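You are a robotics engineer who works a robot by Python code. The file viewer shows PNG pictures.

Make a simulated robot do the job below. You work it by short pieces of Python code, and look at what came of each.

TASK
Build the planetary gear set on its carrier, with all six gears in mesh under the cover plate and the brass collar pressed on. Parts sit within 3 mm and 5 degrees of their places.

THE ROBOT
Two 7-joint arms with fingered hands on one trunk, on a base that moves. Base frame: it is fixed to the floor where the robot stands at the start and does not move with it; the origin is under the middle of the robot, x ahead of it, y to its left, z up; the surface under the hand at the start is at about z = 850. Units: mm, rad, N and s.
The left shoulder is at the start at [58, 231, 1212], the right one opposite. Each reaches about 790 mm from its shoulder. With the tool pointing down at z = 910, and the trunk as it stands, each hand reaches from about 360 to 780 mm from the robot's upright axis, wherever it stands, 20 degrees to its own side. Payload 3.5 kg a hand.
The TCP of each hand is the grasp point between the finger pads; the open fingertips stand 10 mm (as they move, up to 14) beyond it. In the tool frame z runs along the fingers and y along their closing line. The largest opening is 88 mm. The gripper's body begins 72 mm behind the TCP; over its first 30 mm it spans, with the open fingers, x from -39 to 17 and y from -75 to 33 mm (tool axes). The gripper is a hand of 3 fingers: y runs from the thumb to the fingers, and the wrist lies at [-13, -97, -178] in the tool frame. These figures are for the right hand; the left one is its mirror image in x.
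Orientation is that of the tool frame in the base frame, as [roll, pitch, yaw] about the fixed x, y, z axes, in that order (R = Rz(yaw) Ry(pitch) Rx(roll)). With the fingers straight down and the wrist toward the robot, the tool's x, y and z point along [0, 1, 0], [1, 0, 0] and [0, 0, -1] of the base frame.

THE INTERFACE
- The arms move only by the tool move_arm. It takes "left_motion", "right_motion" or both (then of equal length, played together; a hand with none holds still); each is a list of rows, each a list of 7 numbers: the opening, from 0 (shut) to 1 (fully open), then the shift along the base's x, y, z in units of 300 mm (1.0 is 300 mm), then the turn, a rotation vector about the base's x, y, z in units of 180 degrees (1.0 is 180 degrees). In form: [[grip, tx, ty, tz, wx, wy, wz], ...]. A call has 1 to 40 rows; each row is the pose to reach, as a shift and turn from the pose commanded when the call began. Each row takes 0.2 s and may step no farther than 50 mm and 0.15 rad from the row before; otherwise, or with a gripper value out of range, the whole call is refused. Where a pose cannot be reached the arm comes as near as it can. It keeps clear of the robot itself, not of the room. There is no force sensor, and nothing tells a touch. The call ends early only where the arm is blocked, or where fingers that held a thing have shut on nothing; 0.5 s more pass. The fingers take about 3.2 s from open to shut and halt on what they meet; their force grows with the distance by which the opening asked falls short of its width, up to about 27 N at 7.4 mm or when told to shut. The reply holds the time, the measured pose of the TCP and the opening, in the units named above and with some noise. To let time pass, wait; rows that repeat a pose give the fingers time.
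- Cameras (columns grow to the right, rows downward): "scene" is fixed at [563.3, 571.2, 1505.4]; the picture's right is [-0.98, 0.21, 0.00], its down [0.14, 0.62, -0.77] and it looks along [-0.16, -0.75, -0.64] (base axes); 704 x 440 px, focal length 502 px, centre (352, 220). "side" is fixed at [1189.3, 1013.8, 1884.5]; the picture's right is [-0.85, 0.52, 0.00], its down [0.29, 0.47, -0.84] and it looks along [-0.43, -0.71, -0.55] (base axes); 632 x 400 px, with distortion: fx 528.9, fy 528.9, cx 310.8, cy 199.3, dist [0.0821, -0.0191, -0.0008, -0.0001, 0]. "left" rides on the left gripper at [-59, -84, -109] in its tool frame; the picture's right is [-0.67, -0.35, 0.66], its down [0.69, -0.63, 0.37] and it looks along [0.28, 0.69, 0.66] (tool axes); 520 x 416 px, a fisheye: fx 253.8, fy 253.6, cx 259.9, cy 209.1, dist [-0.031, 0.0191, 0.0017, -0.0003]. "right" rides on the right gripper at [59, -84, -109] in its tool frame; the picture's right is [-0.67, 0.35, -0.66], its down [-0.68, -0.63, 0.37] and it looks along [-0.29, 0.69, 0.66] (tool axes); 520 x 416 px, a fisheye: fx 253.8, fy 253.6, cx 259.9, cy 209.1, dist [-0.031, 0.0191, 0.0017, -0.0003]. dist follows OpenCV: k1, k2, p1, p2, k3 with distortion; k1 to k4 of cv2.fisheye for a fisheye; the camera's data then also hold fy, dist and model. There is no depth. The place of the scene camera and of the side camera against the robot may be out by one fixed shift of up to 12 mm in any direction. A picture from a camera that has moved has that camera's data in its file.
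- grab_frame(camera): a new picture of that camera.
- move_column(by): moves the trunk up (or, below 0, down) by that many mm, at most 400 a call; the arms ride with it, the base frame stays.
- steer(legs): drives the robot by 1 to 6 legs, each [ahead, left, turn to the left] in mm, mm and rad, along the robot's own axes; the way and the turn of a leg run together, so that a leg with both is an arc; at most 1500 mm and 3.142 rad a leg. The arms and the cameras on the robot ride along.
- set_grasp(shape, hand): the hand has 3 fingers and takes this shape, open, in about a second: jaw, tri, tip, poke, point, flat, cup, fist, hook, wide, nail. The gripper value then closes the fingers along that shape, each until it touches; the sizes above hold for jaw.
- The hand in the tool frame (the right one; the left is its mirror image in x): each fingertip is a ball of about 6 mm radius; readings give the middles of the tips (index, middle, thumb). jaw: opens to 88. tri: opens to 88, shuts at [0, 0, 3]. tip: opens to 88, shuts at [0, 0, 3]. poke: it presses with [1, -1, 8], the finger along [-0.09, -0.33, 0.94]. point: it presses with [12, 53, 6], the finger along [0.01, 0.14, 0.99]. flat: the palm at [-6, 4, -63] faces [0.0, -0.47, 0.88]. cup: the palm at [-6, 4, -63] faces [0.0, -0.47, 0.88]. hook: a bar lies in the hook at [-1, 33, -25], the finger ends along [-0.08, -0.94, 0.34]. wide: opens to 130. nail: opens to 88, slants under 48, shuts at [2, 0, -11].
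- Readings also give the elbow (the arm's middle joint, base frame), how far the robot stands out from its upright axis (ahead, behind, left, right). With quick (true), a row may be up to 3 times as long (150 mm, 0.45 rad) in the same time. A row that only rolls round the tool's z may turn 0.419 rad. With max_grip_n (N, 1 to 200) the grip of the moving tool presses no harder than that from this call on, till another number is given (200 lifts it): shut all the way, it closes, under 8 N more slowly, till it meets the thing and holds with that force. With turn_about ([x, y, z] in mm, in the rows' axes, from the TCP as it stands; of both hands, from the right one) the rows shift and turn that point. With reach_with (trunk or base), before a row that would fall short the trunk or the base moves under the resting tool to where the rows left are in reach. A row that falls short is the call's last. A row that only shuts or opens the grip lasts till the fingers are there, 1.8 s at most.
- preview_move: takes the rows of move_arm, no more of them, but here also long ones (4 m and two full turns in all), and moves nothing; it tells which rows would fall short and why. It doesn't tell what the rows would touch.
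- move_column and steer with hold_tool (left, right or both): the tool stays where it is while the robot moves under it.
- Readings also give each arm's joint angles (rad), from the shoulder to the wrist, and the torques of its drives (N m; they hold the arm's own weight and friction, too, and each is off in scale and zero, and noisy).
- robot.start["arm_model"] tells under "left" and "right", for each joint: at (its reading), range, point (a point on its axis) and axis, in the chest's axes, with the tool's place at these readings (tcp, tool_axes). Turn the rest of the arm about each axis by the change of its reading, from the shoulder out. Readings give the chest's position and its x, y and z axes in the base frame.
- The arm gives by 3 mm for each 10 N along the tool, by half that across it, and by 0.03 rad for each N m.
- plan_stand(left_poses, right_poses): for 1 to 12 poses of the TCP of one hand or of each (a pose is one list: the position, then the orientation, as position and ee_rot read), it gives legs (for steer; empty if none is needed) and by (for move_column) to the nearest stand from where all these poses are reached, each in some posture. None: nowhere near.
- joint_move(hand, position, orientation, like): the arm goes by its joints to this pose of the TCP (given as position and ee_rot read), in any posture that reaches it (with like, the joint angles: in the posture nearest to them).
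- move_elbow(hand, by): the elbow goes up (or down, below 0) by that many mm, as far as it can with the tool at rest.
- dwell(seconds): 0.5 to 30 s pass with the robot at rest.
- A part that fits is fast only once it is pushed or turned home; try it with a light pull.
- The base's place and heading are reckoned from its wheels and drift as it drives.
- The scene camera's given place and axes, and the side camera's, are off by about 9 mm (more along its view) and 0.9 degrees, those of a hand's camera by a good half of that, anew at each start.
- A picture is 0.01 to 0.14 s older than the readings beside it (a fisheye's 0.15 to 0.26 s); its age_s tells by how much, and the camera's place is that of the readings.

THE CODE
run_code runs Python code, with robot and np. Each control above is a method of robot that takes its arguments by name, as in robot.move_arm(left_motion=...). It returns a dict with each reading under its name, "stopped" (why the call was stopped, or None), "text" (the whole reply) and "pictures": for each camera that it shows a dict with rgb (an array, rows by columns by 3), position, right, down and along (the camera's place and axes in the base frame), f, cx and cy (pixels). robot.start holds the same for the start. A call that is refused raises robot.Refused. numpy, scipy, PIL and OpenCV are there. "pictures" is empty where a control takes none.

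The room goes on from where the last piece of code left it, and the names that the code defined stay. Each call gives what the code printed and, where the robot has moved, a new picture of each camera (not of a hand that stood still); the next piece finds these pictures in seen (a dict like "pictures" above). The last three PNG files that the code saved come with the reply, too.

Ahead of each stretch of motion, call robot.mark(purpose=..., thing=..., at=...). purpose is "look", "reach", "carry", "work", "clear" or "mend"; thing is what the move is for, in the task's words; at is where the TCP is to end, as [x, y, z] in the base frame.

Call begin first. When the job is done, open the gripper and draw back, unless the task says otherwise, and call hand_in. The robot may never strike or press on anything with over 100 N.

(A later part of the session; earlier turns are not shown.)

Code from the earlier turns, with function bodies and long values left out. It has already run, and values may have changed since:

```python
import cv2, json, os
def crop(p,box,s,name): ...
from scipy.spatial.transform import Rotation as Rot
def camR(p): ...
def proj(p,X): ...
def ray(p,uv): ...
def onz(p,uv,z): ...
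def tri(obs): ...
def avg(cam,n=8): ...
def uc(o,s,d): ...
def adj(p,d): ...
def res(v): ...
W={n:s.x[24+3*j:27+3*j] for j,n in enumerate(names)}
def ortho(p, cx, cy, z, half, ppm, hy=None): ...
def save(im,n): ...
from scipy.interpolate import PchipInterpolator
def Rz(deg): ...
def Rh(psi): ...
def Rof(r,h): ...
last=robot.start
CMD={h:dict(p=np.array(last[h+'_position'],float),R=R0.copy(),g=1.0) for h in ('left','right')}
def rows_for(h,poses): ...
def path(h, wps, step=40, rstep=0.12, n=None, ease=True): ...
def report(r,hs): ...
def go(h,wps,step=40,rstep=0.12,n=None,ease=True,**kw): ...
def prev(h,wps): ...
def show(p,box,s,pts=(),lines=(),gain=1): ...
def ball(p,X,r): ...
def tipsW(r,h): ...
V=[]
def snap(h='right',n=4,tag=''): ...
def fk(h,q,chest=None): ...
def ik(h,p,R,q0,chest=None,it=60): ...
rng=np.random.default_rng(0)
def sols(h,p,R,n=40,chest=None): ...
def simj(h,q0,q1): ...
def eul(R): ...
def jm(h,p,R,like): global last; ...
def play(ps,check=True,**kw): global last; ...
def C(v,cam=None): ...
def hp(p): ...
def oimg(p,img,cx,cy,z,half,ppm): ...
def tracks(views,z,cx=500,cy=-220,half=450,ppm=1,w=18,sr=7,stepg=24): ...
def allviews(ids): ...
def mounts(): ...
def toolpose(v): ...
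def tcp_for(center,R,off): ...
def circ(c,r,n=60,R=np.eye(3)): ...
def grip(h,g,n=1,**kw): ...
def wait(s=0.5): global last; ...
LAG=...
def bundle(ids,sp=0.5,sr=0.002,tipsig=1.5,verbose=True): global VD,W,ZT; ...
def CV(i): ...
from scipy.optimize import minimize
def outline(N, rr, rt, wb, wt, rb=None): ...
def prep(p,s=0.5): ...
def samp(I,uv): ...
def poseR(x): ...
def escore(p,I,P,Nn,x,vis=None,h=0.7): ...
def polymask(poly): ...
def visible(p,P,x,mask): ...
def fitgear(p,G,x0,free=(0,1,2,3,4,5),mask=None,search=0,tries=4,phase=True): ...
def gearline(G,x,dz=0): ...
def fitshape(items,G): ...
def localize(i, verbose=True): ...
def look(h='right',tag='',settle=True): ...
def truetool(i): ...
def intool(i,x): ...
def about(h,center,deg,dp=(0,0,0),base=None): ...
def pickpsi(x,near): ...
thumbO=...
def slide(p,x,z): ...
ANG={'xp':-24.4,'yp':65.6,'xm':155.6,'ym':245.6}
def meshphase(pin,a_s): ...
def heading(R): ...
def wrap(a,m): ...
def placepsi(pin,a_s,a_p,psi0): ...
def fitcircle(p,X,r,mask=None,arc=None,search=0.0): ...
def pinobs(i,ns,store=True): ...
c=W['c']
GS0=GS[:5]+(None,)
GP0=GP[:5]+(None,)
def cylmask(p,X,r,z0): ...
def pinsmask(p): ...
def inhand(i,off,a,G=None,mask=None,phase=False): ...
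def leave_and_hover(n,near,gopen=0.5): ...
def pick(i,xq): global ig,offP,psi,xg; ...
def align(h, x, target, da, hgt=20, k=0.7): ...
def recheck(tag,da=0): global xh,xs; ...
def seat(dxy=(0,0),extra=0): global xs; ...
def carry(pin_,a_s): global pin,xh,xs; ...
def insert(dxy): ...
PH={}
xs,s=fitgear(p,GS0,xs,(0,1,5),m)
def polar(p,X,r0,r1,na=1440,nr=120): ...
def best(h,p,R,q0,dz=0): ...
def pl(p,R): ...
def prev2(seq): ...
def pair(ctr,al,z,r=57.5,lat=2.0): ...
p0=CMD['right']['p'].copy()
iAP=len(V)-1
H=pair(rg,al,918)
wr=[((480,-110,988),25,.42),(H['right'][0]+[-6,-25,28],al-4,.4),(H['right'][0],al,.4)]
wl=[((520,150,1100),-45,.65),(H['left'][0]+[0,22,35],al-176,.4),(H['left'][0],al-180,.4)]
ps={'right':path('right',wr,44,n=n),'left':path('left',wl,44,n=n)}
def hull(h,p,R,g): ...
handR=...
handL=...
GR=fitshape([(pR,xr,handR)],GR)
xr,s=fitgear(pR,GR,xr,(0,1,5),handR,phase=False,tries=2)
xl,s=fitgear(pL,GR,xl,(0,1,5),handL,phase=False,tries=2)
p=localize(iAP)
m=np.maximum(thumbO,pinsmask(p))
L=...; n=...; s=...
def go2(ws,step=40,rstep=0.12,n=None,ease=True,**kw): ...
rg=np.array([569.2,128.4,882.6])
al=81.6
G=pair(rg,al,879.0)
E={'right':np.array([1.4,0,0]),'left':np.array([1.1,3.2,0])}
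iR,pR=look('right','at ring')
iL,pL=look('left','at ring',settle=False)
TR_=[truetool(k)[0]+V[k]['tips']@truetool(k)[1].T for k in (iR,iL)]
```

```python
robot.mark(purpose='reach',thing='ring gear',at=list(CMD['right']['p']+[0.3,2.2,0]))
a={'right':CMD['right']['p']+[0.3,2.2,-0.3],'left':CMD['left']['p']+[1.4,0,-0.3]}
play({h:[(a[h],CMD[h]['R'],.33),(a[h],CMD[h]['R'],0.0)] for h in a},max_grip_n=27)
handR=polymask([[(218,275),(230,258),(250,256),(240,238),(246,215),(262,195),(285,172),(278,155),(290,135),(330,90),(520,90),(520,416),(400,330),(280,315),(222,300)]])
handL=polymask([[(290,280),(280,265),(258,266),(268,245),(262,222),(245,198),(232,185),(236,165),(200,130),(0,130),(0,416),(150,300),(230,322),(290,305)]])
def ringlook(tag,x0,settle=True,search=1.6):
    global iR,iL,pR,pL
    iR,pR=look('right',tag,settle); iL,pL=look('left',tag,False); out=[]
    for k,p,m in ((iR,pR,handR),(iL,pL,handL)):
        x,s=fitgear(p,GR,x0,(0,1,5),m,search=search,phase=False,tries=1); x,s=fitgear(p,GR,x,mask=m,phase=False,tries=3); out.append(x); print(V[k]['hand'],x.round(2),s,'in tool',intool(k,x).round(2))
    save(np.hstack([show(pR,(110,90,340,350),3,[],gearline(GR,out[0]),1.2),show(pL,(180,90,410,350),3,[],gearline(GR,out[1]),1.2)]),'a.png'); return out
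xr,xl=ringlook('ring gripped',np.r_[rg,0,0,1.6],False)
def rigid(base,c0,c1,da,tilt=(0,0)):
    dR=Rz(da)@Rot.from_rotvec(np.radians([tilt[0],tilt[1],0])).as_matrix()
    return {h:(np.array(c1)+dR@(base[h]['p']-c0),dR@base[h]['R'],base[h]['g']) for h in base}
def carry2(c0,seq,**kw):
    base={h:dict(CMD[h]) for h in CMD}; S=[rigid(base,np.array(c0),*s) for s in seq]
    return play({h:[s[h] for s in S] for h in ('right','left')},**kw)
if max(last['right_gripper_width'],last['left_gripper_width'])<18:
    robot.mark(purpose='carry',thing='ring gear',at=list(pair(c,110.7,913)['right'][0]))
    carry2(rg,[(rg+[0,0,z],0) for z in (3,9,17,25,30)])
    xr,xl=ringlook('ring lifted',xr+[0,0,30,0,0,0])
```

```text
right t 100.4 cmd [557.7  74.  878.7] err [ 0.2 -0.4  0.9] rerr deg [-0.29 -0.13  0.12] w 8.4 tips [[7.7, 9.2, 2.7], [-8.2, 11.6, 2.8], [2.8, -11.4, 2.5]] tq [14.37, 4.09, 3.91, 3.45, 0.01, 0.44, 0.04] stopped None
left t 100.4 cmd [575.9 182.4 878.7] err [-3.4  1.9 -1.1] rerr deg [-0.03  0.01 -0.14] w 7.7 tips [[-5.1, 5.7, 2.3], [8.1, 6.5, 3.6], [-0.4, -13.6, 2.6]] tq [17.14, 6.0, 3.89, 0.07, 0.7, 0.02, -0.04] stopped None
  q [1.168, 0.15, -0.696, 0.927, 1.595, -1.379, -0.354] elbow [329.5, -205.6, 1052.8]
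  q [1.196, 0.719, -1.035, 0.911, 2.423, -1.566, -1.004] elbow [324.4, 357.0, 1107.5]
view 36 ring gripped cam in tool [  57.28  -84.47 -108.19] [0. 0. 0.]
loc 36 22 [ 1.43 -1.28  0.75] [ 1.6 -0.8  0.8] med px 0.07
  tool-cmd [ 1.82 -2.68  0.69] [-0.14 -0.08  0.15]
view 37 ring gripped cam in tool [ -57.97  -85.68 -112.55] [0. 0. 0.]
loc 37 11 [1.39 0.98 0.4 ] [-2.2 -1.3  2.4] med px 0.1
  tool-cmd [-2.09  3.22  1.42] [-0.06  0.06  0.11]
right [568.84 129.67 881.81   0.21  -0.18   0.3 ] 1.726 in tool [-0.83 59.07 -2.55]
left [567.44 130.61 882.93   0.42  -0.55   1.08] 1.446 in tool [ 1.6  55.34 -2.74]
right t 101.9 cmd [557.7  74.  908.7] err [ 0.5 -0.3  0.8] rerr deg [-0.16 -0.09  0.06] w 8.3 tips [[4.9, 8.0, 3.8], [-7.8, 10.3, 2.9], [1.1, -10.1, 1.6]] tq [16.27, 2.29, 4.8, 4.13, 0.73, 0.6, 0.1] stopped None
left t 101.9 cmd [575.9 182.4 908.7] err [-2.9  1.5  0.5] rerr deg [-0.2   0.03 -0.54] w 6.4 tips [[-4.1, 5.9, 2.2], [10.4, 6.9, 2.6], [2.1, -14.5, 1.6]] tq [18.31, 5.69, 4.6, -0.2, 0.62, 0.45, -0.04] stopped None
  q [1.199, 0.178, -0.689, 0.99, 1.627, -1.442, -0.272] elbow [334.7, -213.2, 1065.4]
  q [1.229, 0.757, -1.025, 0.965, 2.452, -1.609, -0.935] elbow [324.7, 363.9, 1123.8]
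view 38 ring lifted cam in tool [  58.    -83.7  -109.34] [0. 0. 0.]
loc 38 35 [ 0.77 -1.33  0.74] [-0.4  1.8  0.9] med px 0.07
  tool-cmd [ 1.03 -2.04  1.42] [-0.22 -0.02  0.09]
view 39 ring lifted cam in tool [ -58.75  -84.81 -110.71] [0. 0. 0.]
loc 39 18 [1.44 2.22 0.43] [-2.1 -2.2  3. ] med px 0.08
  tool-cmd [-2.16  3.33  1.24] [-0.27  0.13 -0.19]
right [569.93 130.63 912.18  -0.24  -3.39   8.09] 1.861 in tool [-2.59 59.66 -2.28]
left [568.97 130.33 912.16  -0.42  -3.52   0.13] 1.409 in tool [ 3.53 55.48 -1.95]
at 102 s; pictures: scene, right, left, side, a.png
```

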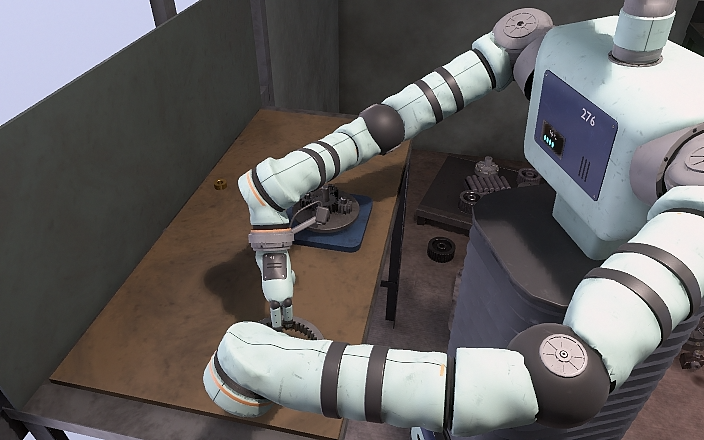

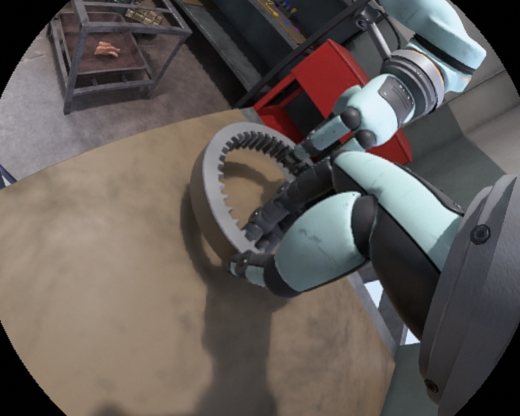

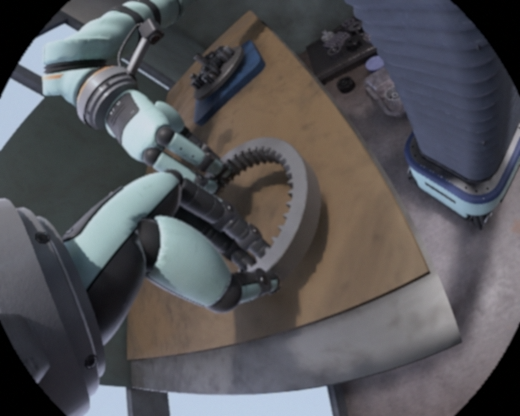

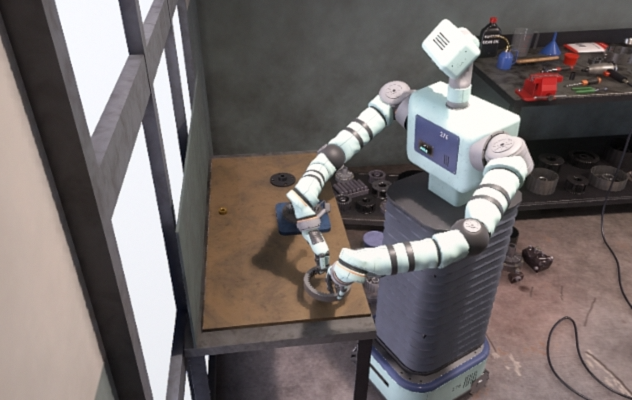

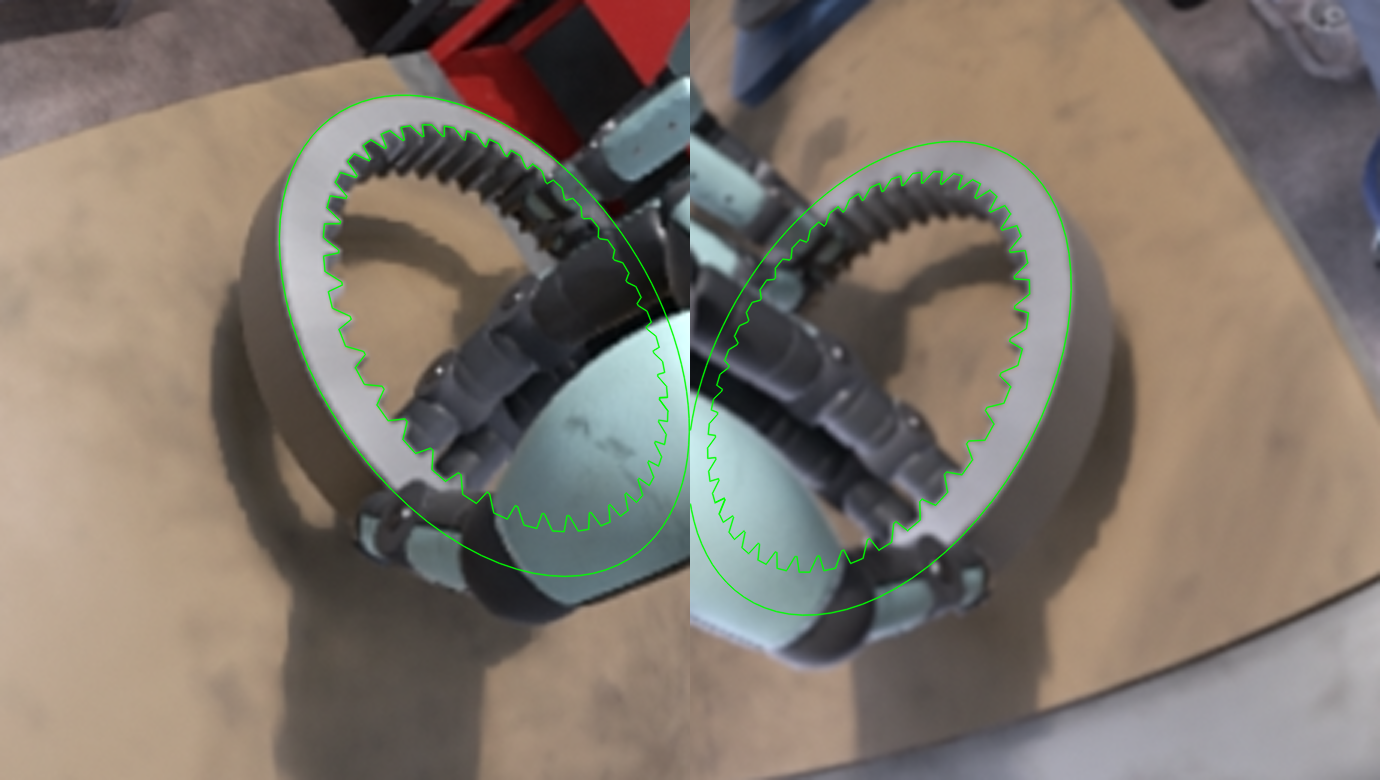

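```python
c0=np.array([569.5,130.5,912.2]); cc=np.array([444.85,-209.75])
Pw=np.array([c0,c0+[-12,-30,28],[500,-60,978],[cc[0]+8,cc[1]+22,982],[cc[0],cc[1],972],[cc[0],cc[1],951]])
tt=np.r_[0,np.cumsum(np.linalg.norm(np.diff(Pw,axis=0),axis=1)*[1.2,1,1,1.5,1.8])]; f=PchipInterpolator(tt,Pw)
n=20; u=np.arange(1,n+1)/n; u=0.4*u+0.6*(0.5-0.5*np.cos(np.pi*u)); s=u*tt[-1]; w=np.clip(s/tt[4],0,1)
robot.mark(purpose='carry',thing='ring gear',at=list(pair(c,112,913)['right'][0]))
carry2(c0,[(f(a),31.0*b,(0.3*b,3.45*b)) for a,b in zip(s,w)])
xr,xl=ringlook('ring over',np.r_[cc,951,0,0,5.0],search=3.2)
```

```text
right t 106.9 cmd [ 463.7 -264.3  947.9] err [-2.  -1.   0.7] rerr deg [ 0.2  -0.18  0.18] w 8.3 tips [[4.9, 8.0, 3.8], [-7.8, 10.3, 2.9], [1.1, -10.1, 1.6]] tq [12.73, 8.64, 5.83, 2.0, 0.65, 0.35, 0.12] stopped None
left t 106.9 cmd [ 423.4 -162.1  947.4] err [-3.7  0.2  1.4] rerr deg [ 0.09  0.08 -0.03] w 6.2 tips [[-5.1, 3.5, 2.8], [9.9, 5.7, 2.6], [1.4, -13.4, 2.1]] tq [14.95, 3.8, 6.11, -1.43, -0.12, 0.2, -0.02] stopped None
  q [0.859, 0.948, -0.506, 1.463, 2.566, -2.18, -0.6] elbow [252.9, -443.2, 1075.8]
  q [1.59, 0.354, -1.424, 1.58, 1.503, -0.929, 0.745] elbow [363.8, 220.8, 1174.9]
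view 40 ring over cam in tool [  59.    -84.41 -110.13] [0. 0. 0.]
loc 40 73 [ 2.26 -0.5  -0.43] [ 0.6 -0.1 -0.5] med px 0.1
  tool-cmd [ 0.26 -3.02  1.17] [ 0.2  -0.18  0.14]
view 41 ring over cam in tool [ -59.23  -83.73 -112.13] [0. 0. 0.]
loc 41 75 [ 1.07  4.1  -0.31] [-1.4 -2.   1.5] med px 0.09
  tool-cmd [-3.13  1.89  2.67] [0.02 0.15 0.07]
right [ 443.35 -209.74  949.9     0.44    0.07    4.46] 2.479 in tool [-3.24 61.08 -1.09]
left [ 444.11 -211.15  951.77    0.29   -0.88    4.85] 1.592 in tool [ 2.2  56.21 -1.71]
at 107 s; pictures: scene, right, left, side, a.png
```

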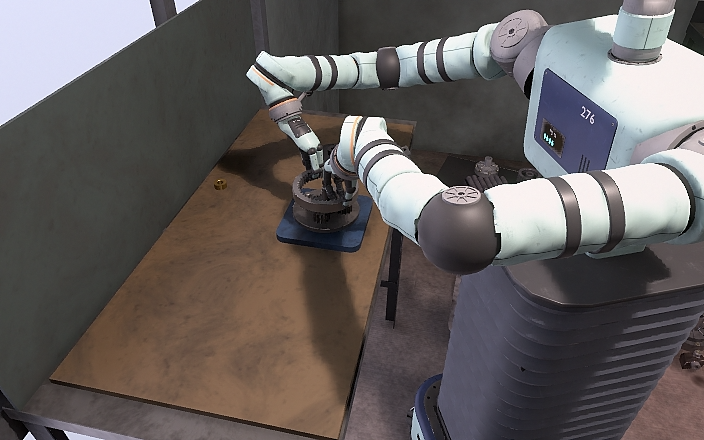

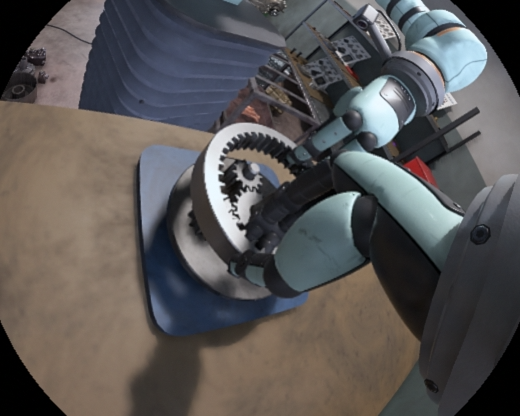

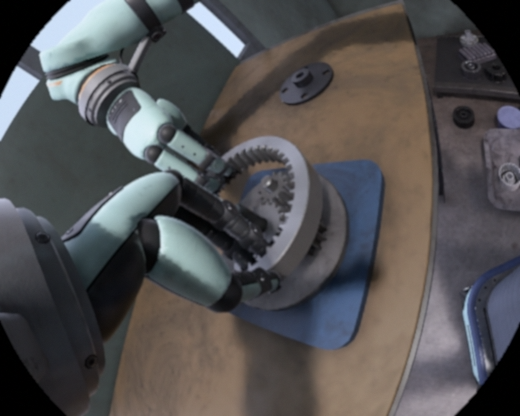

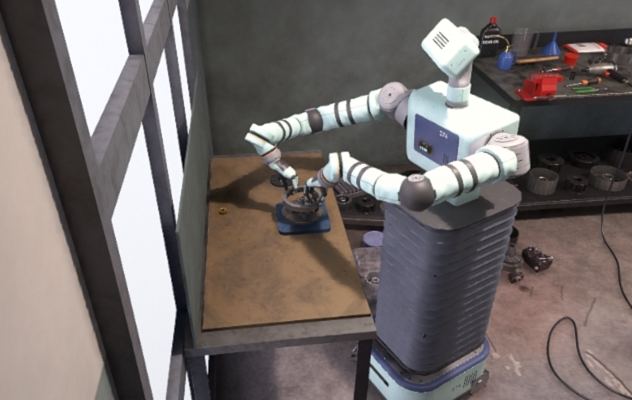

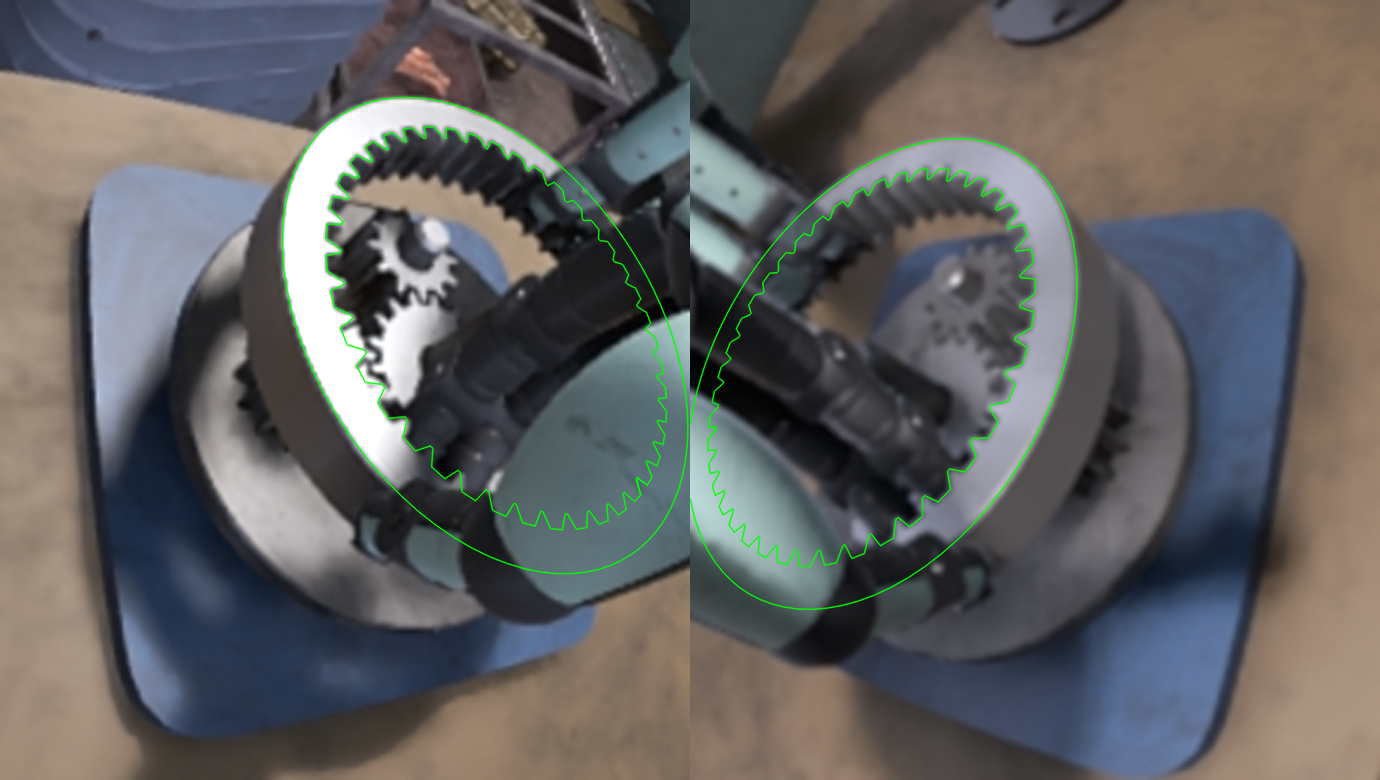

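```python
def fitmulti(items,G,x0,scale=True):
    P,Nn=outline(*G); Is=[prep(p) for p,m in items]; vs=[visible(p,P,x0,m) for p,m in items]; B=np.array([1,1,1,57/G[1],57/G[1],57/G[1]])
    f=lambda u:-sum(escore(p,I,P*(1+u[6]/G[1]*scale),Nn,x0+B*u[:6],v) for (p,m),I,v in zip(items,Is,vs))+0.01*u[6]**2
    res=[]
    for t in range(3):
        u0=rng.normal(0,.2,7)*(t>0); r=minimize(f,u0,method='Nelder-Mead',options=dict(initial_simplex=np.vstack([u0,u0+.4*np.eye(7)]),xatol=.005,fatol=1e-6,maxfev=1200)); res.append((r.fun,r.x))
    fun,u=min(res,key=lambda a:a[0]); return x0+B*u[:6],round(u[6],2),round(-fun,3)
def ringjoint():
    y=(xr+xl)/2; y[5]=xr[5]+wrap(xl[5]-xr[5],360/42)/2
    x,ds,s=fitmulti([(pR,handR),(pL,handL)],GR,y); print('joint',x.round(2),ds,s); return x
xj=ringjoint()
def ringmask(p,x):
    m=np.zeros((440,704),np.uint8)
    for dz in np.linspace(0,-20,11):
        q=lambda r:np.round(proj(p,circ(x[:3]+[0,0,dz],r,90))).astype(np.int32)
        a=np.zeros_like(m); cv2.fillPoly(a,[q(66)],1); cv2.fillPoly(a,[q(50)],0); m|=a
    return m
ims=[]
for p,m,n,box in ((pR,handR,'yp',(160,130,300,310)),(pL,handL,'ym',(215,130,355,310))):
    mm=np.max([m,pinsmask(p),ringmask(p,xj)],0)
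    x,s=fitgear(p,GP0,PH[n],(0,1,5),mm,search=.8,phase=False); print(n,(x-PH[n]).round(2),s)
    x,s=fitgear(p,GS0,xs,(0,1,5),mm,search=.8,phase=False); print('sun',(x-xs).round(2),s)
    ims.append(show(p,box,5,[],gearline(GP0,PH[n])+gearline(GS0,xs)+[circ(np.r_[cc,896],67.3)],1.1))
save(np.hstack(ims),'a.png')
```

```text
joint [ 443.87 -211.28  951.46    0.11   -0.36    4.52] -0.15 4.048
yp [0. 0. 0. 0. 0. 0.] nan
sun [-0.12 -0.4   0.    0.    0.   -0.08] 2.532
ym [-0.19  0.36  0.    0.    0.   -0.36] 1.07
sun [-0.18  0.2   0.    0.    0.   -0.81] 1.22
at 107 s; pictures: a.png
```

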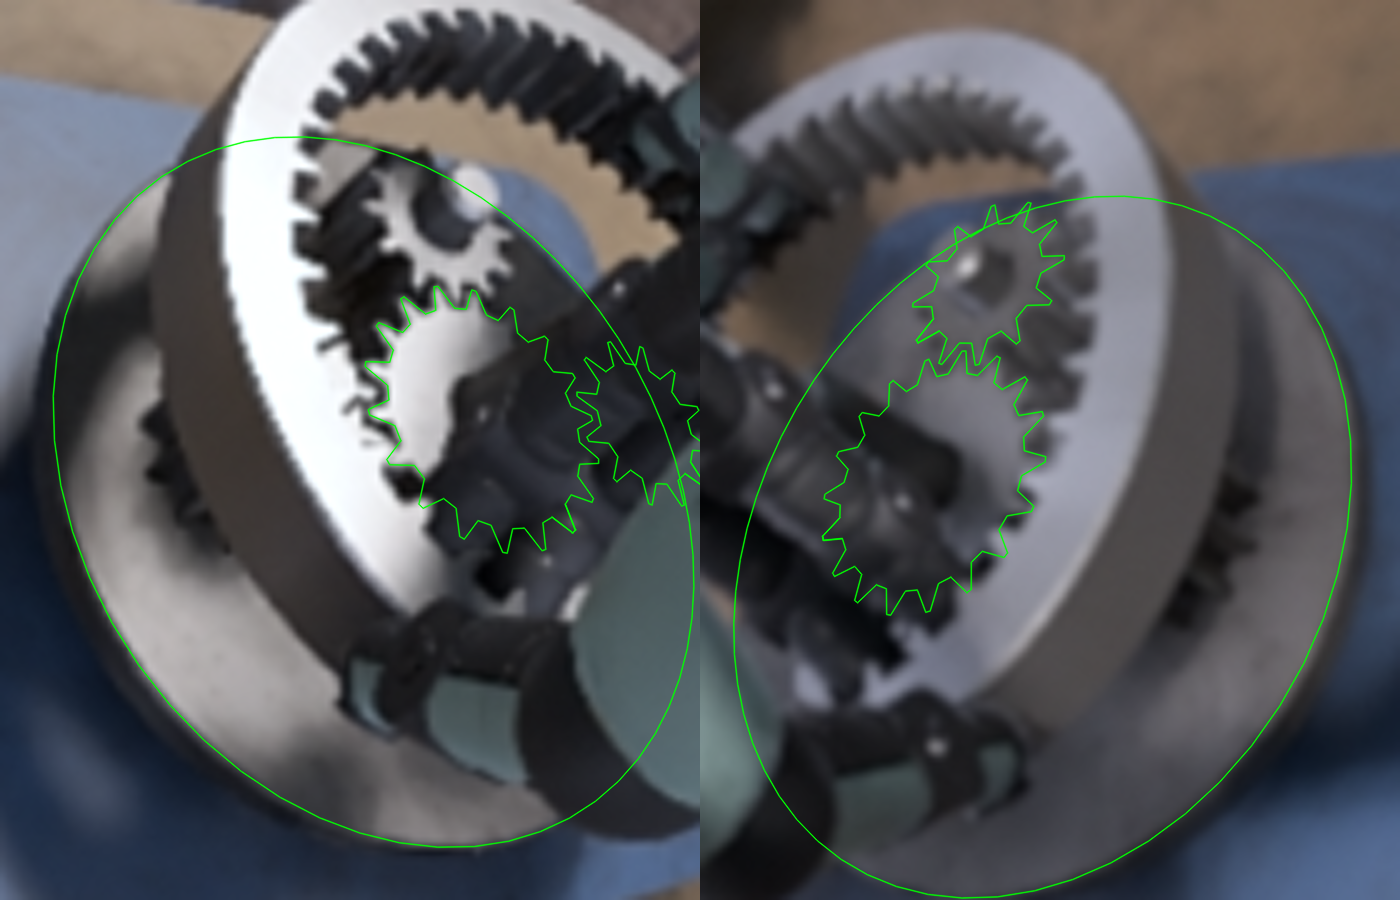

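```python
tg=np.array([444.75,-209.8,939.3]); c0=xj[:3].copy()
carry2(c0,[(c0+(tg-c0)*np.array([a,a,b]),0.45*a,(-0.1*a,0.35*a)) for a,b in ((.5,.25),(1,.6),(1,.88),(1,1))])
xr,xl=ringlook('ring near',np.r_[tg,0,0,5.0]); xj=ringjoint()
```

```text
right t 108.5 cmd [ 464.9 -262.7  935.7] err [-0.5 -1.9  0.9] rerr deg [0.17 0.1  0.01] w 8.3 tips [[4.9, 8.0, 3.8], [-7.8, 10.3, 2.9], [1.1, -10.1, 1.6]] tq [12.56, 8.2, 5.91, 2.41, 0.85, 0.59, 0.12] stopped None
left t 108.5 cmd [ 423.9 -160.8  935.3] err [-2.6 -0.2  1.9] rerr deg [ 0.26 -0.11 -0.08] w 6.3 tips [[-5.1, 3.5, 2.8], [9.1, 6.7, 3.0], [-0.2, -13.9, 1.4]] tq [15.48, 3.87, 6.03, -0.69, -0.23, 0.42, 0.05] stopped None
  q [0.855, 0.922, -0.517, 1.428, 2.545, -2.183, -0.623] elbow [253.2, -438.6, 1073.1]
  q [1.566, 0.347, -1.435, 1.566, 1.478, -0.916, 0.742] elbow [362.9, 220.0, 1168.1]
view 42 ring near cam in tool [  58.5   -84.25 -108.38] [0. 0. 0.]
loc 42 59 [ 2.41 -0.13  0.78] [ 1.3 -0.8  0.6] med px 0.09
  tool-cmd [ 1.35 -3.1   0.93] [0.24 0.06 0.12]
view 43 ring near cam in tool [ -59.52  -83.89 -110.52] [0. 0. 0.]
loc 43 68 [1.2  4.62 0.66] [-1.4 -0.8  1.5] med px 0.07
  tool-cmd [-2.47  2.15  2.99] [ 0.21 -0.07 -0.03]
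right [ 445.51 -209.9   939.19   -0.31    1.86    5.74] 2.483 in tool [-2.72 59.57 -2.63]
left [ 445.63 -210.14  938.97   -0.31    1.49    6.03] 1.516 in tool [ 2.06 56.88 -0.85]
joint [ 445.41 -209.81  939.22   -0.25    1.77    5.87] -0.02 3.998
at 109 s; pictures: scene, right, left, side, a.png
```

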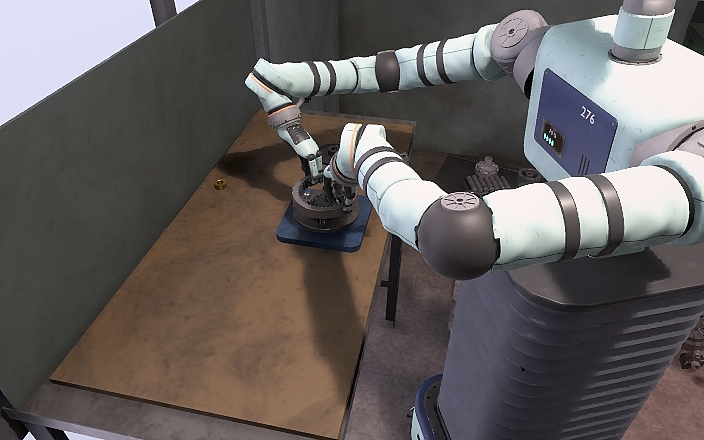

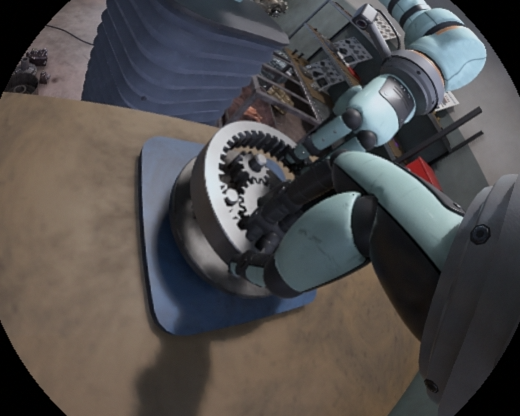

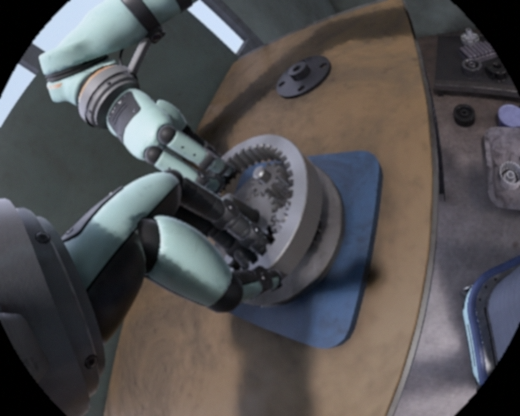

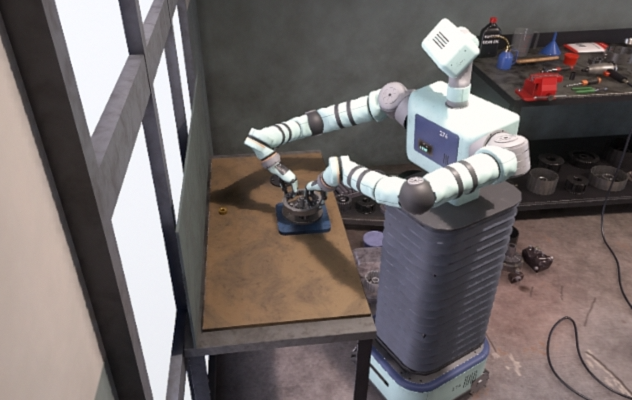

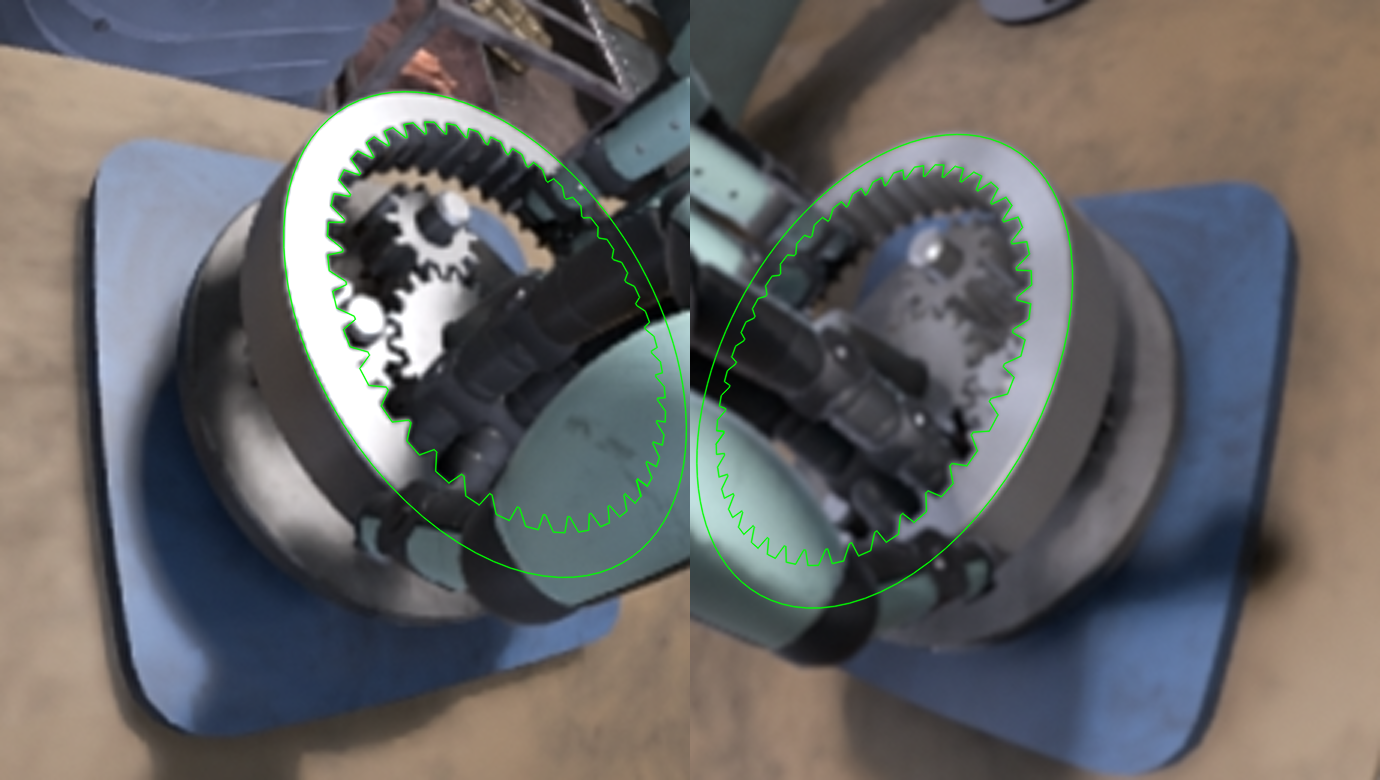

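```python
c0=xj[:3]+poseR(xj)@[0,0,-20]
carry2(c0,[(c0+[0,0.1*a,-z],-0.7*a,(0.25*a,-1.8*a)) for a,z in ((.5,.7),(1,1.8),(1,3.6),(1,5.6),(1,7.8),(1,10))])
xr,xl=ringlook('ring started',np.r_[444.8,-209.8,929.3,0,0,5.1]); xj=ringjoint()
```

```text
right t 110.7 cmd [ 463.8 -262.9  926.1] err [ 0.2 -3.1  0.8] rerr deg [0.35 0.14 0.1 ] w 8.3 tips [[4.9, 8.0, 3.8], [-7.8, 10.3, 2.9], [1.1, -10.1, 1.6]] tq [12.66, 8.99, 5.72, 2.25, 0.8, 0.45, 0.09] stopped None
left t 110.7 cmd [ 424.  -160.5  924.8] err [-3.4  0.1  1.2] rerr deg [-0.01  0.12 -0.09] w 6.3 tips [[-5.1, 3.5, 2.8], [9.1, 6.7, 3.0], [-0.2, -13.9, 1.4]] tq [15.05, 3.44, 5.91, -1.25, -0.22, 0.32, -0.04] stopped None
  q [0.81, 0.916, -0.482, 1.457, 2.487, -2.147, -0.656] elbow [246.8, -440.2, 1066.6]
  q [1.548, 0.339, -1.449, 1.571, 1.415, -0.904, 0.754] elbow [360.8, 218.6, 1158.2]
view 44 ring started cam in tool [  58.68  -83.1  -110.28] [0. 0. 0.]
loc 44 59 [ 1.75 -0.71 -0.49] [-0.9  0.7  0.5] med px 0.08
  tool-cmd [ 1.01 -3.99  1.4 ] [0.33 0.14 0.19]
view 45 ring started cam in tool [ -58.48  -83.19 -112.35] [0. 0. 0.]
loc 45 60 [-0.03  3.48 -0.04] [-1.9 -2.   1.6] med px 0.08
  tool-cmd [-2.95  1.5   3.09] [0.04 0.09 0.13]
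right [ 444.2  -209.81  928.77   -0.01    0.24    4.94] 2.486 in tool [-2.81 60.6  -1.64]
left [ 444.66 -210.63  929.58   -0.19   -0.25    5.43] 1.552 in tool [ 2.   56.76 -1.19]
joint [ 444.54 -210.56  929.67   -0.22   -0.03    5.19] 0.02 4.022
at 111 s; pictures: scene, right, left, side, a.png
```

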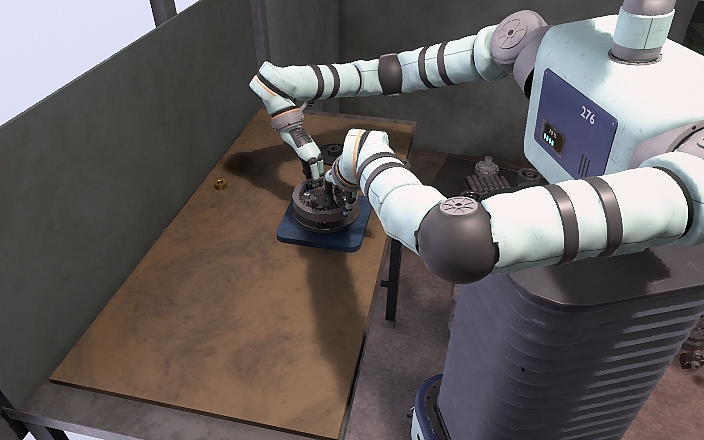

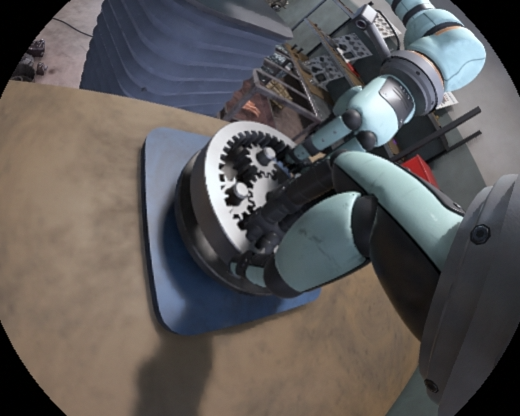

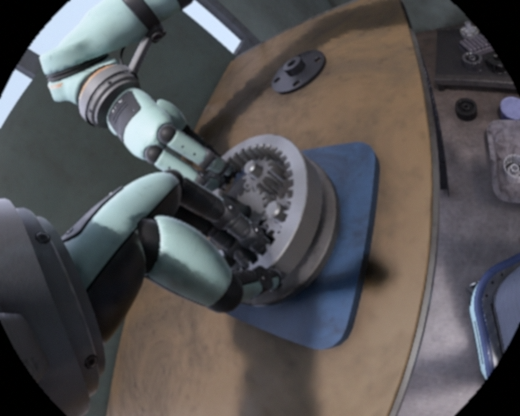

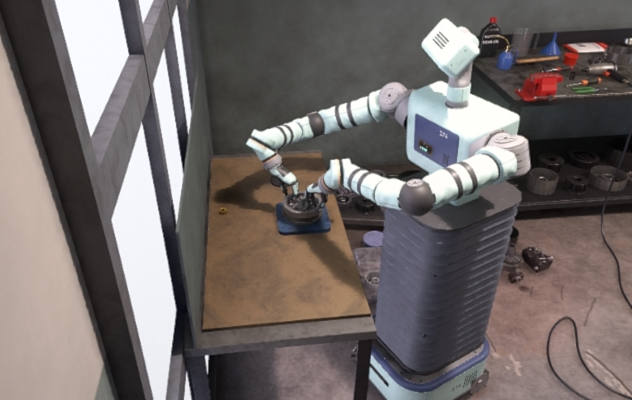

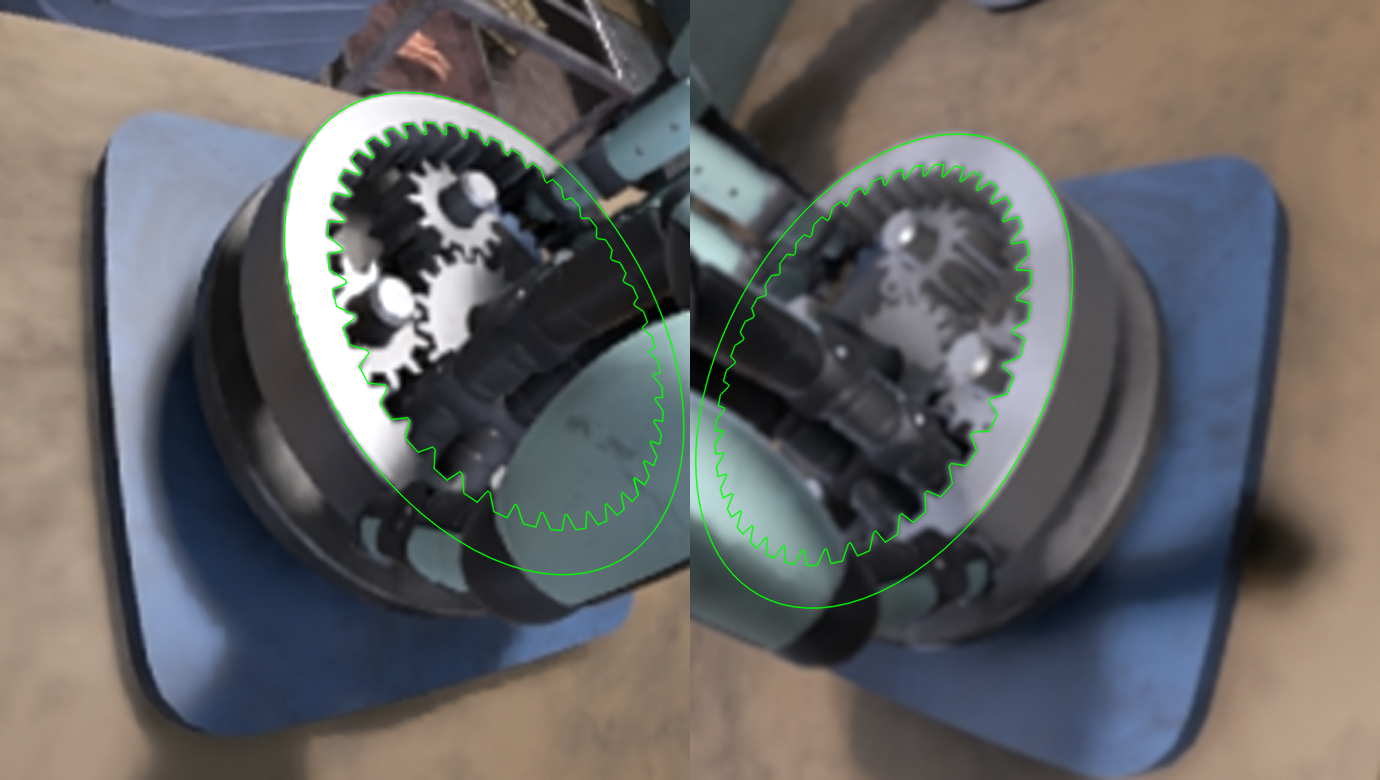

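```python
c0=xj[:3].copy()
carry2(c0,[(c0+[0.2*a,0.6*a,-z],0) for a,z in ((.5,2),(1,4.8),(1,7.6),(1,10.2),(1,12.2),(1,13.4))])
xr,xl=ringlook('ring down',np.r_[444.8,-209.8,916.3,0,0,5.1]); xj=ringjoint()
```

```text
right t 112.6 cmd [ 464.  -262.3  912.7] err [-2.  -2.1  2.2] rerr deg [0.37 0.09 0.04] w 8.3 tips [[4.9, 8.0, 3.8], [-7.8, 10.3, 2.9], [1.1, -10.1, 1.6]] tq [11.49, 7.78, 5.32, 2.69, 0.81, 0.48, 0.08] stopped None
left t 112.6 cmd [ 424.2 -159.9  911.4] err [-4.1 -1.2  2.1] rerr deg [ 0.08  0.03 -0.15] w 6.3 tips [[-3.2, 6.0, 3.1], [10.2, 5.0, 2.3], [1.7, -14.3, 2.3]] tq [14.56, 4.28, 5.05, -1.98, -0.5, -0.16, 0.06] stopped None
  q [0.785, 0.881, -0.454, 1.445, 2.45, -2.161, -0.663] elbow [245.1, -433.7, 1054.6]
  q [1.525, 0.328, -1.457, 1.559, 1.389, -0.888, 0.745] elbow [361.4, 219.7, 1151.2]
view 46 ring down cam in tool [  57.24  -85.   -108.67] [0. 0. 0.]
loc 46 49 [ 1.18 -0.1   0.13] [ 0.4 -0.8  1.4] med px 0.09
  tool-cmd [ 0.33 -3.54  1.66] [0.41 0.09 0.19]
view 47 ring down cam in tool [ -59.71  -83.55 -111.13] [0. 0. 0.]
loc 47 56 [1.06 4.77 0.88] [-1.7 -0.1  0.4] med px 0.07
  tool-cmd [-3.85  1.15  3.91] [ 0.03 -0.04 -0.02]
right [ 444.03 -208.36  916.18    1.02   -0.86    4.72] 2.42 in tool [-3.24 60.85 -2.15]
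left [ 444.56 -209.96  916.83    0.32   -1.2     4.65] 1.531 in tool [ 2.88 56.6  -0.99]
joint [ 444.37 -209.54  917.08    0.54   -1.      4.67] -0.06 3.934
at 113 s; pictures: scene, right, left, side, a.png
```

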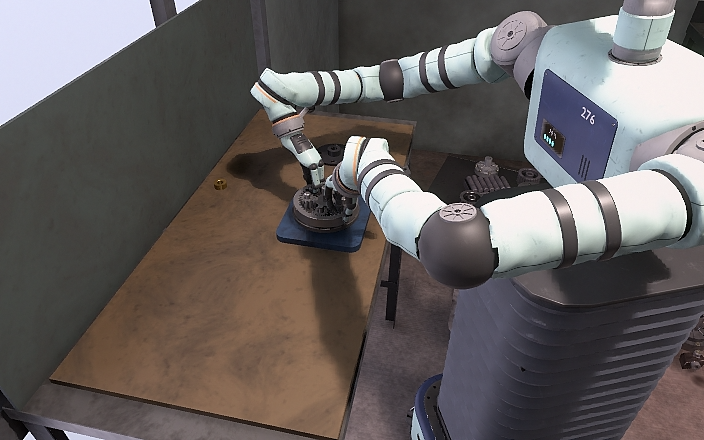

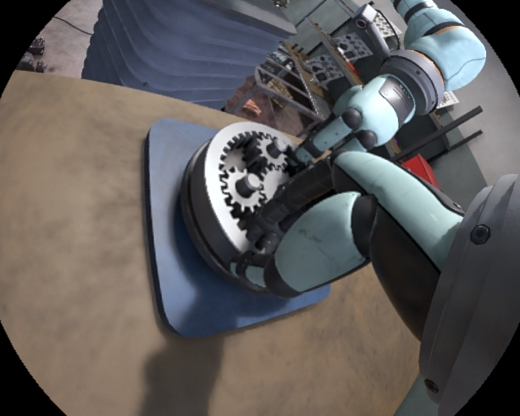

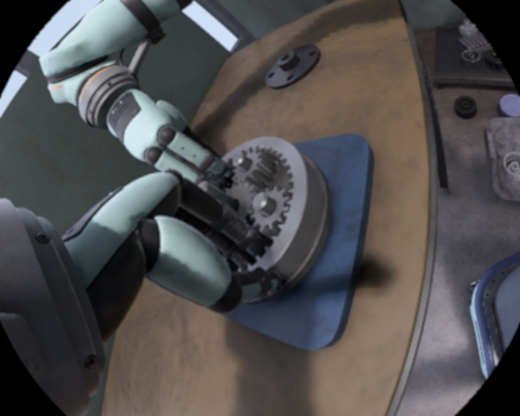

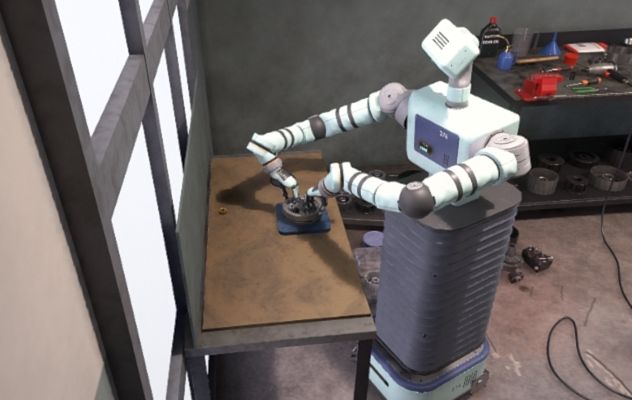

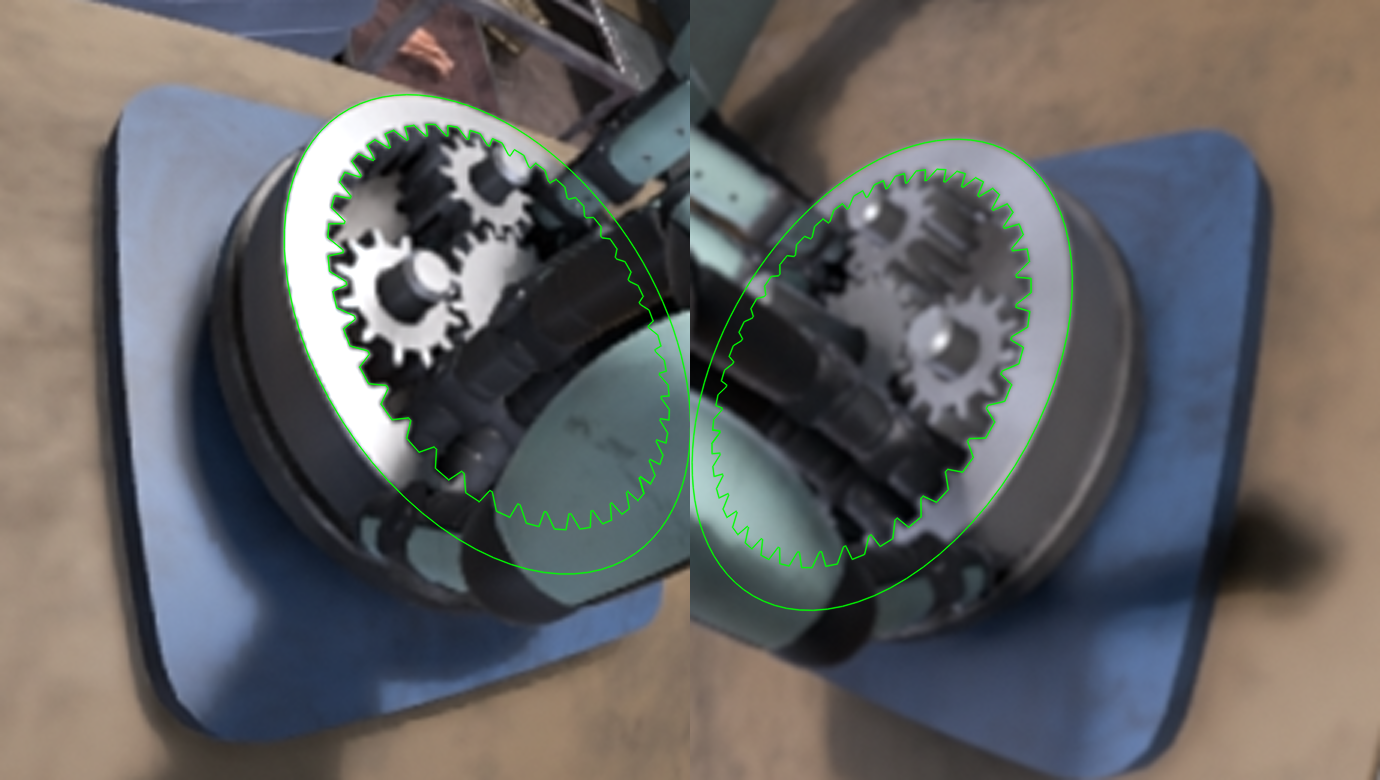

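```python
u=np.array([np.cos(np.radians(111)),np.sin(np.radians(111)),0]); b={h:dict(CMD[h]) for h in CMD}; sh={'right':-0.5*u,'left':4*u}
robot.mark(purpose='clear',thing='ring gear',at=list(b['right']['p']+[0,0,52]-20*u))
play({h:[(b[h]['p'],b[h]['R'],.19),(b[h]['p']+sh[h]+[0,0,1],b[h]['R'],.25)] for h in ('right','left')})
out={'right':-u,'left':u}
go2({h:[(CMD[h]['p']+[0,0,22],None,.25),(CMD[h]['p']+[0,0,52]+20*out[h],None,.3)] for h in ('right','left')},step=14)
xr,xl=ringlook('ring free',np.r_[444.8,-209.8,916.3,0,0,5.0]); xj=ringjoint()
```

```text
right t 114.6 cmd [ 464.2 -262.8  913.7] err [-2.5 -2.3 -0.1] rerr deg [0.27 0.17 0.33] w 22.6 tips [[5.0, 16.2, 3.3], [-9.1, 17.6, 3.3], [-0.7, -17.5, 3.1]] tq [11.58, 7.27, 4.8, 2.76, 0.63, 0.83, 0.08] stopped None
left t 114.6 cmd [ 422.8 -156.1  912.4] err [-3.6  0.   3.7] rerr deg [-0.03 -0.14  0.2 ] w 22.9 tips [[-4.7, 15.8, 3.7], [9.1, 19.0, 3.7], [0.9, -18.9, 2.9]] tq [12.65, 2.3, 3.92, -1.25, -0.05, 0.03, -0.1] stopped None
  q [0.787, 0.881, -0.457, 1.44, 2.454, -2.164, -0.667] elbow [242.5, -438.0, 1053.8]
  q [1.524, 0.344, -1.457, 1.576, 1.379, -0.892, 0.761] elbow [363.2, 222.3, 1153.2]
right t 117.0 cmd [ 471.3 -281.4  965.7] err [-1.6  0.4  1.6] rerr deg [0.27 0.17 0.22] w 24.5 tips [[5.1, 19.1, 4.5], [-9.1, 19.2, 4.2], [0.5, -19.9, 2.5]] tq [11.05, 9.16, 5.4, 1.79, 0.29, 0.35, 0.03] stopped None
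left t 117.0 cmd [ 415.6 -137.5  964.4] err [-3.5  2.5  2. ] rerr deg [ 0.   -0.06  0.25] w 25.3 tips [[-4.8, 18.6, 2.6], [9.8, 18.9, 4.0], [0.9, -19.9, 2.9]] tq [13.47, 2.46, 4.48, -0.93, 0.05, 0.06, -0.06] stopped None
  q [0.892, 0.977, -0.497, 1.422, 2.613, -2.22, -0.607] elbow [253.4, -448.5, 1093.7]
  q [1.604, 0.452, -1.414, 1.716, 1.477, -0.962, 0.812] elbow [362.0, 247.7, 1187.4]
view 48 ring free cam in tool [  57.84  -84.78 -107.96] [0. 0. 0.]
loc 48 90 [2.18 0.03 0.44] [0.6 0.9 0.1] med px 0.09
  tool-cmd [ 1.28 -1.12  0.83] [0.26 0.09 0.25]
view 49 ring free cam in tool [ -58.33  -82.66 -110.79] [0. 0. 0.]
loc 49 88 [0.81 3.45 0.73] [-0.2 -0.1  0.9] med px 0.07
  tool-cmd [-2.5   3.15  2.88] [0.1  0.04 0.33]
right [ 444.46 -209.61  915.95   -0.15    0.14    3.86] 2.387 in tool [-3.84 78.48 50.01]
left [ 444.52 -209.68  916.18    0.15   -0.38    3.86] 1.767 in tool [ 1.8  81.17 51.84]
joint [ 444.46 -209.65  916.09   -0.03   -0.08    3.8 ] -0.03 4.151
at 117 s; pictures: scene, right, left, side, a.png
```

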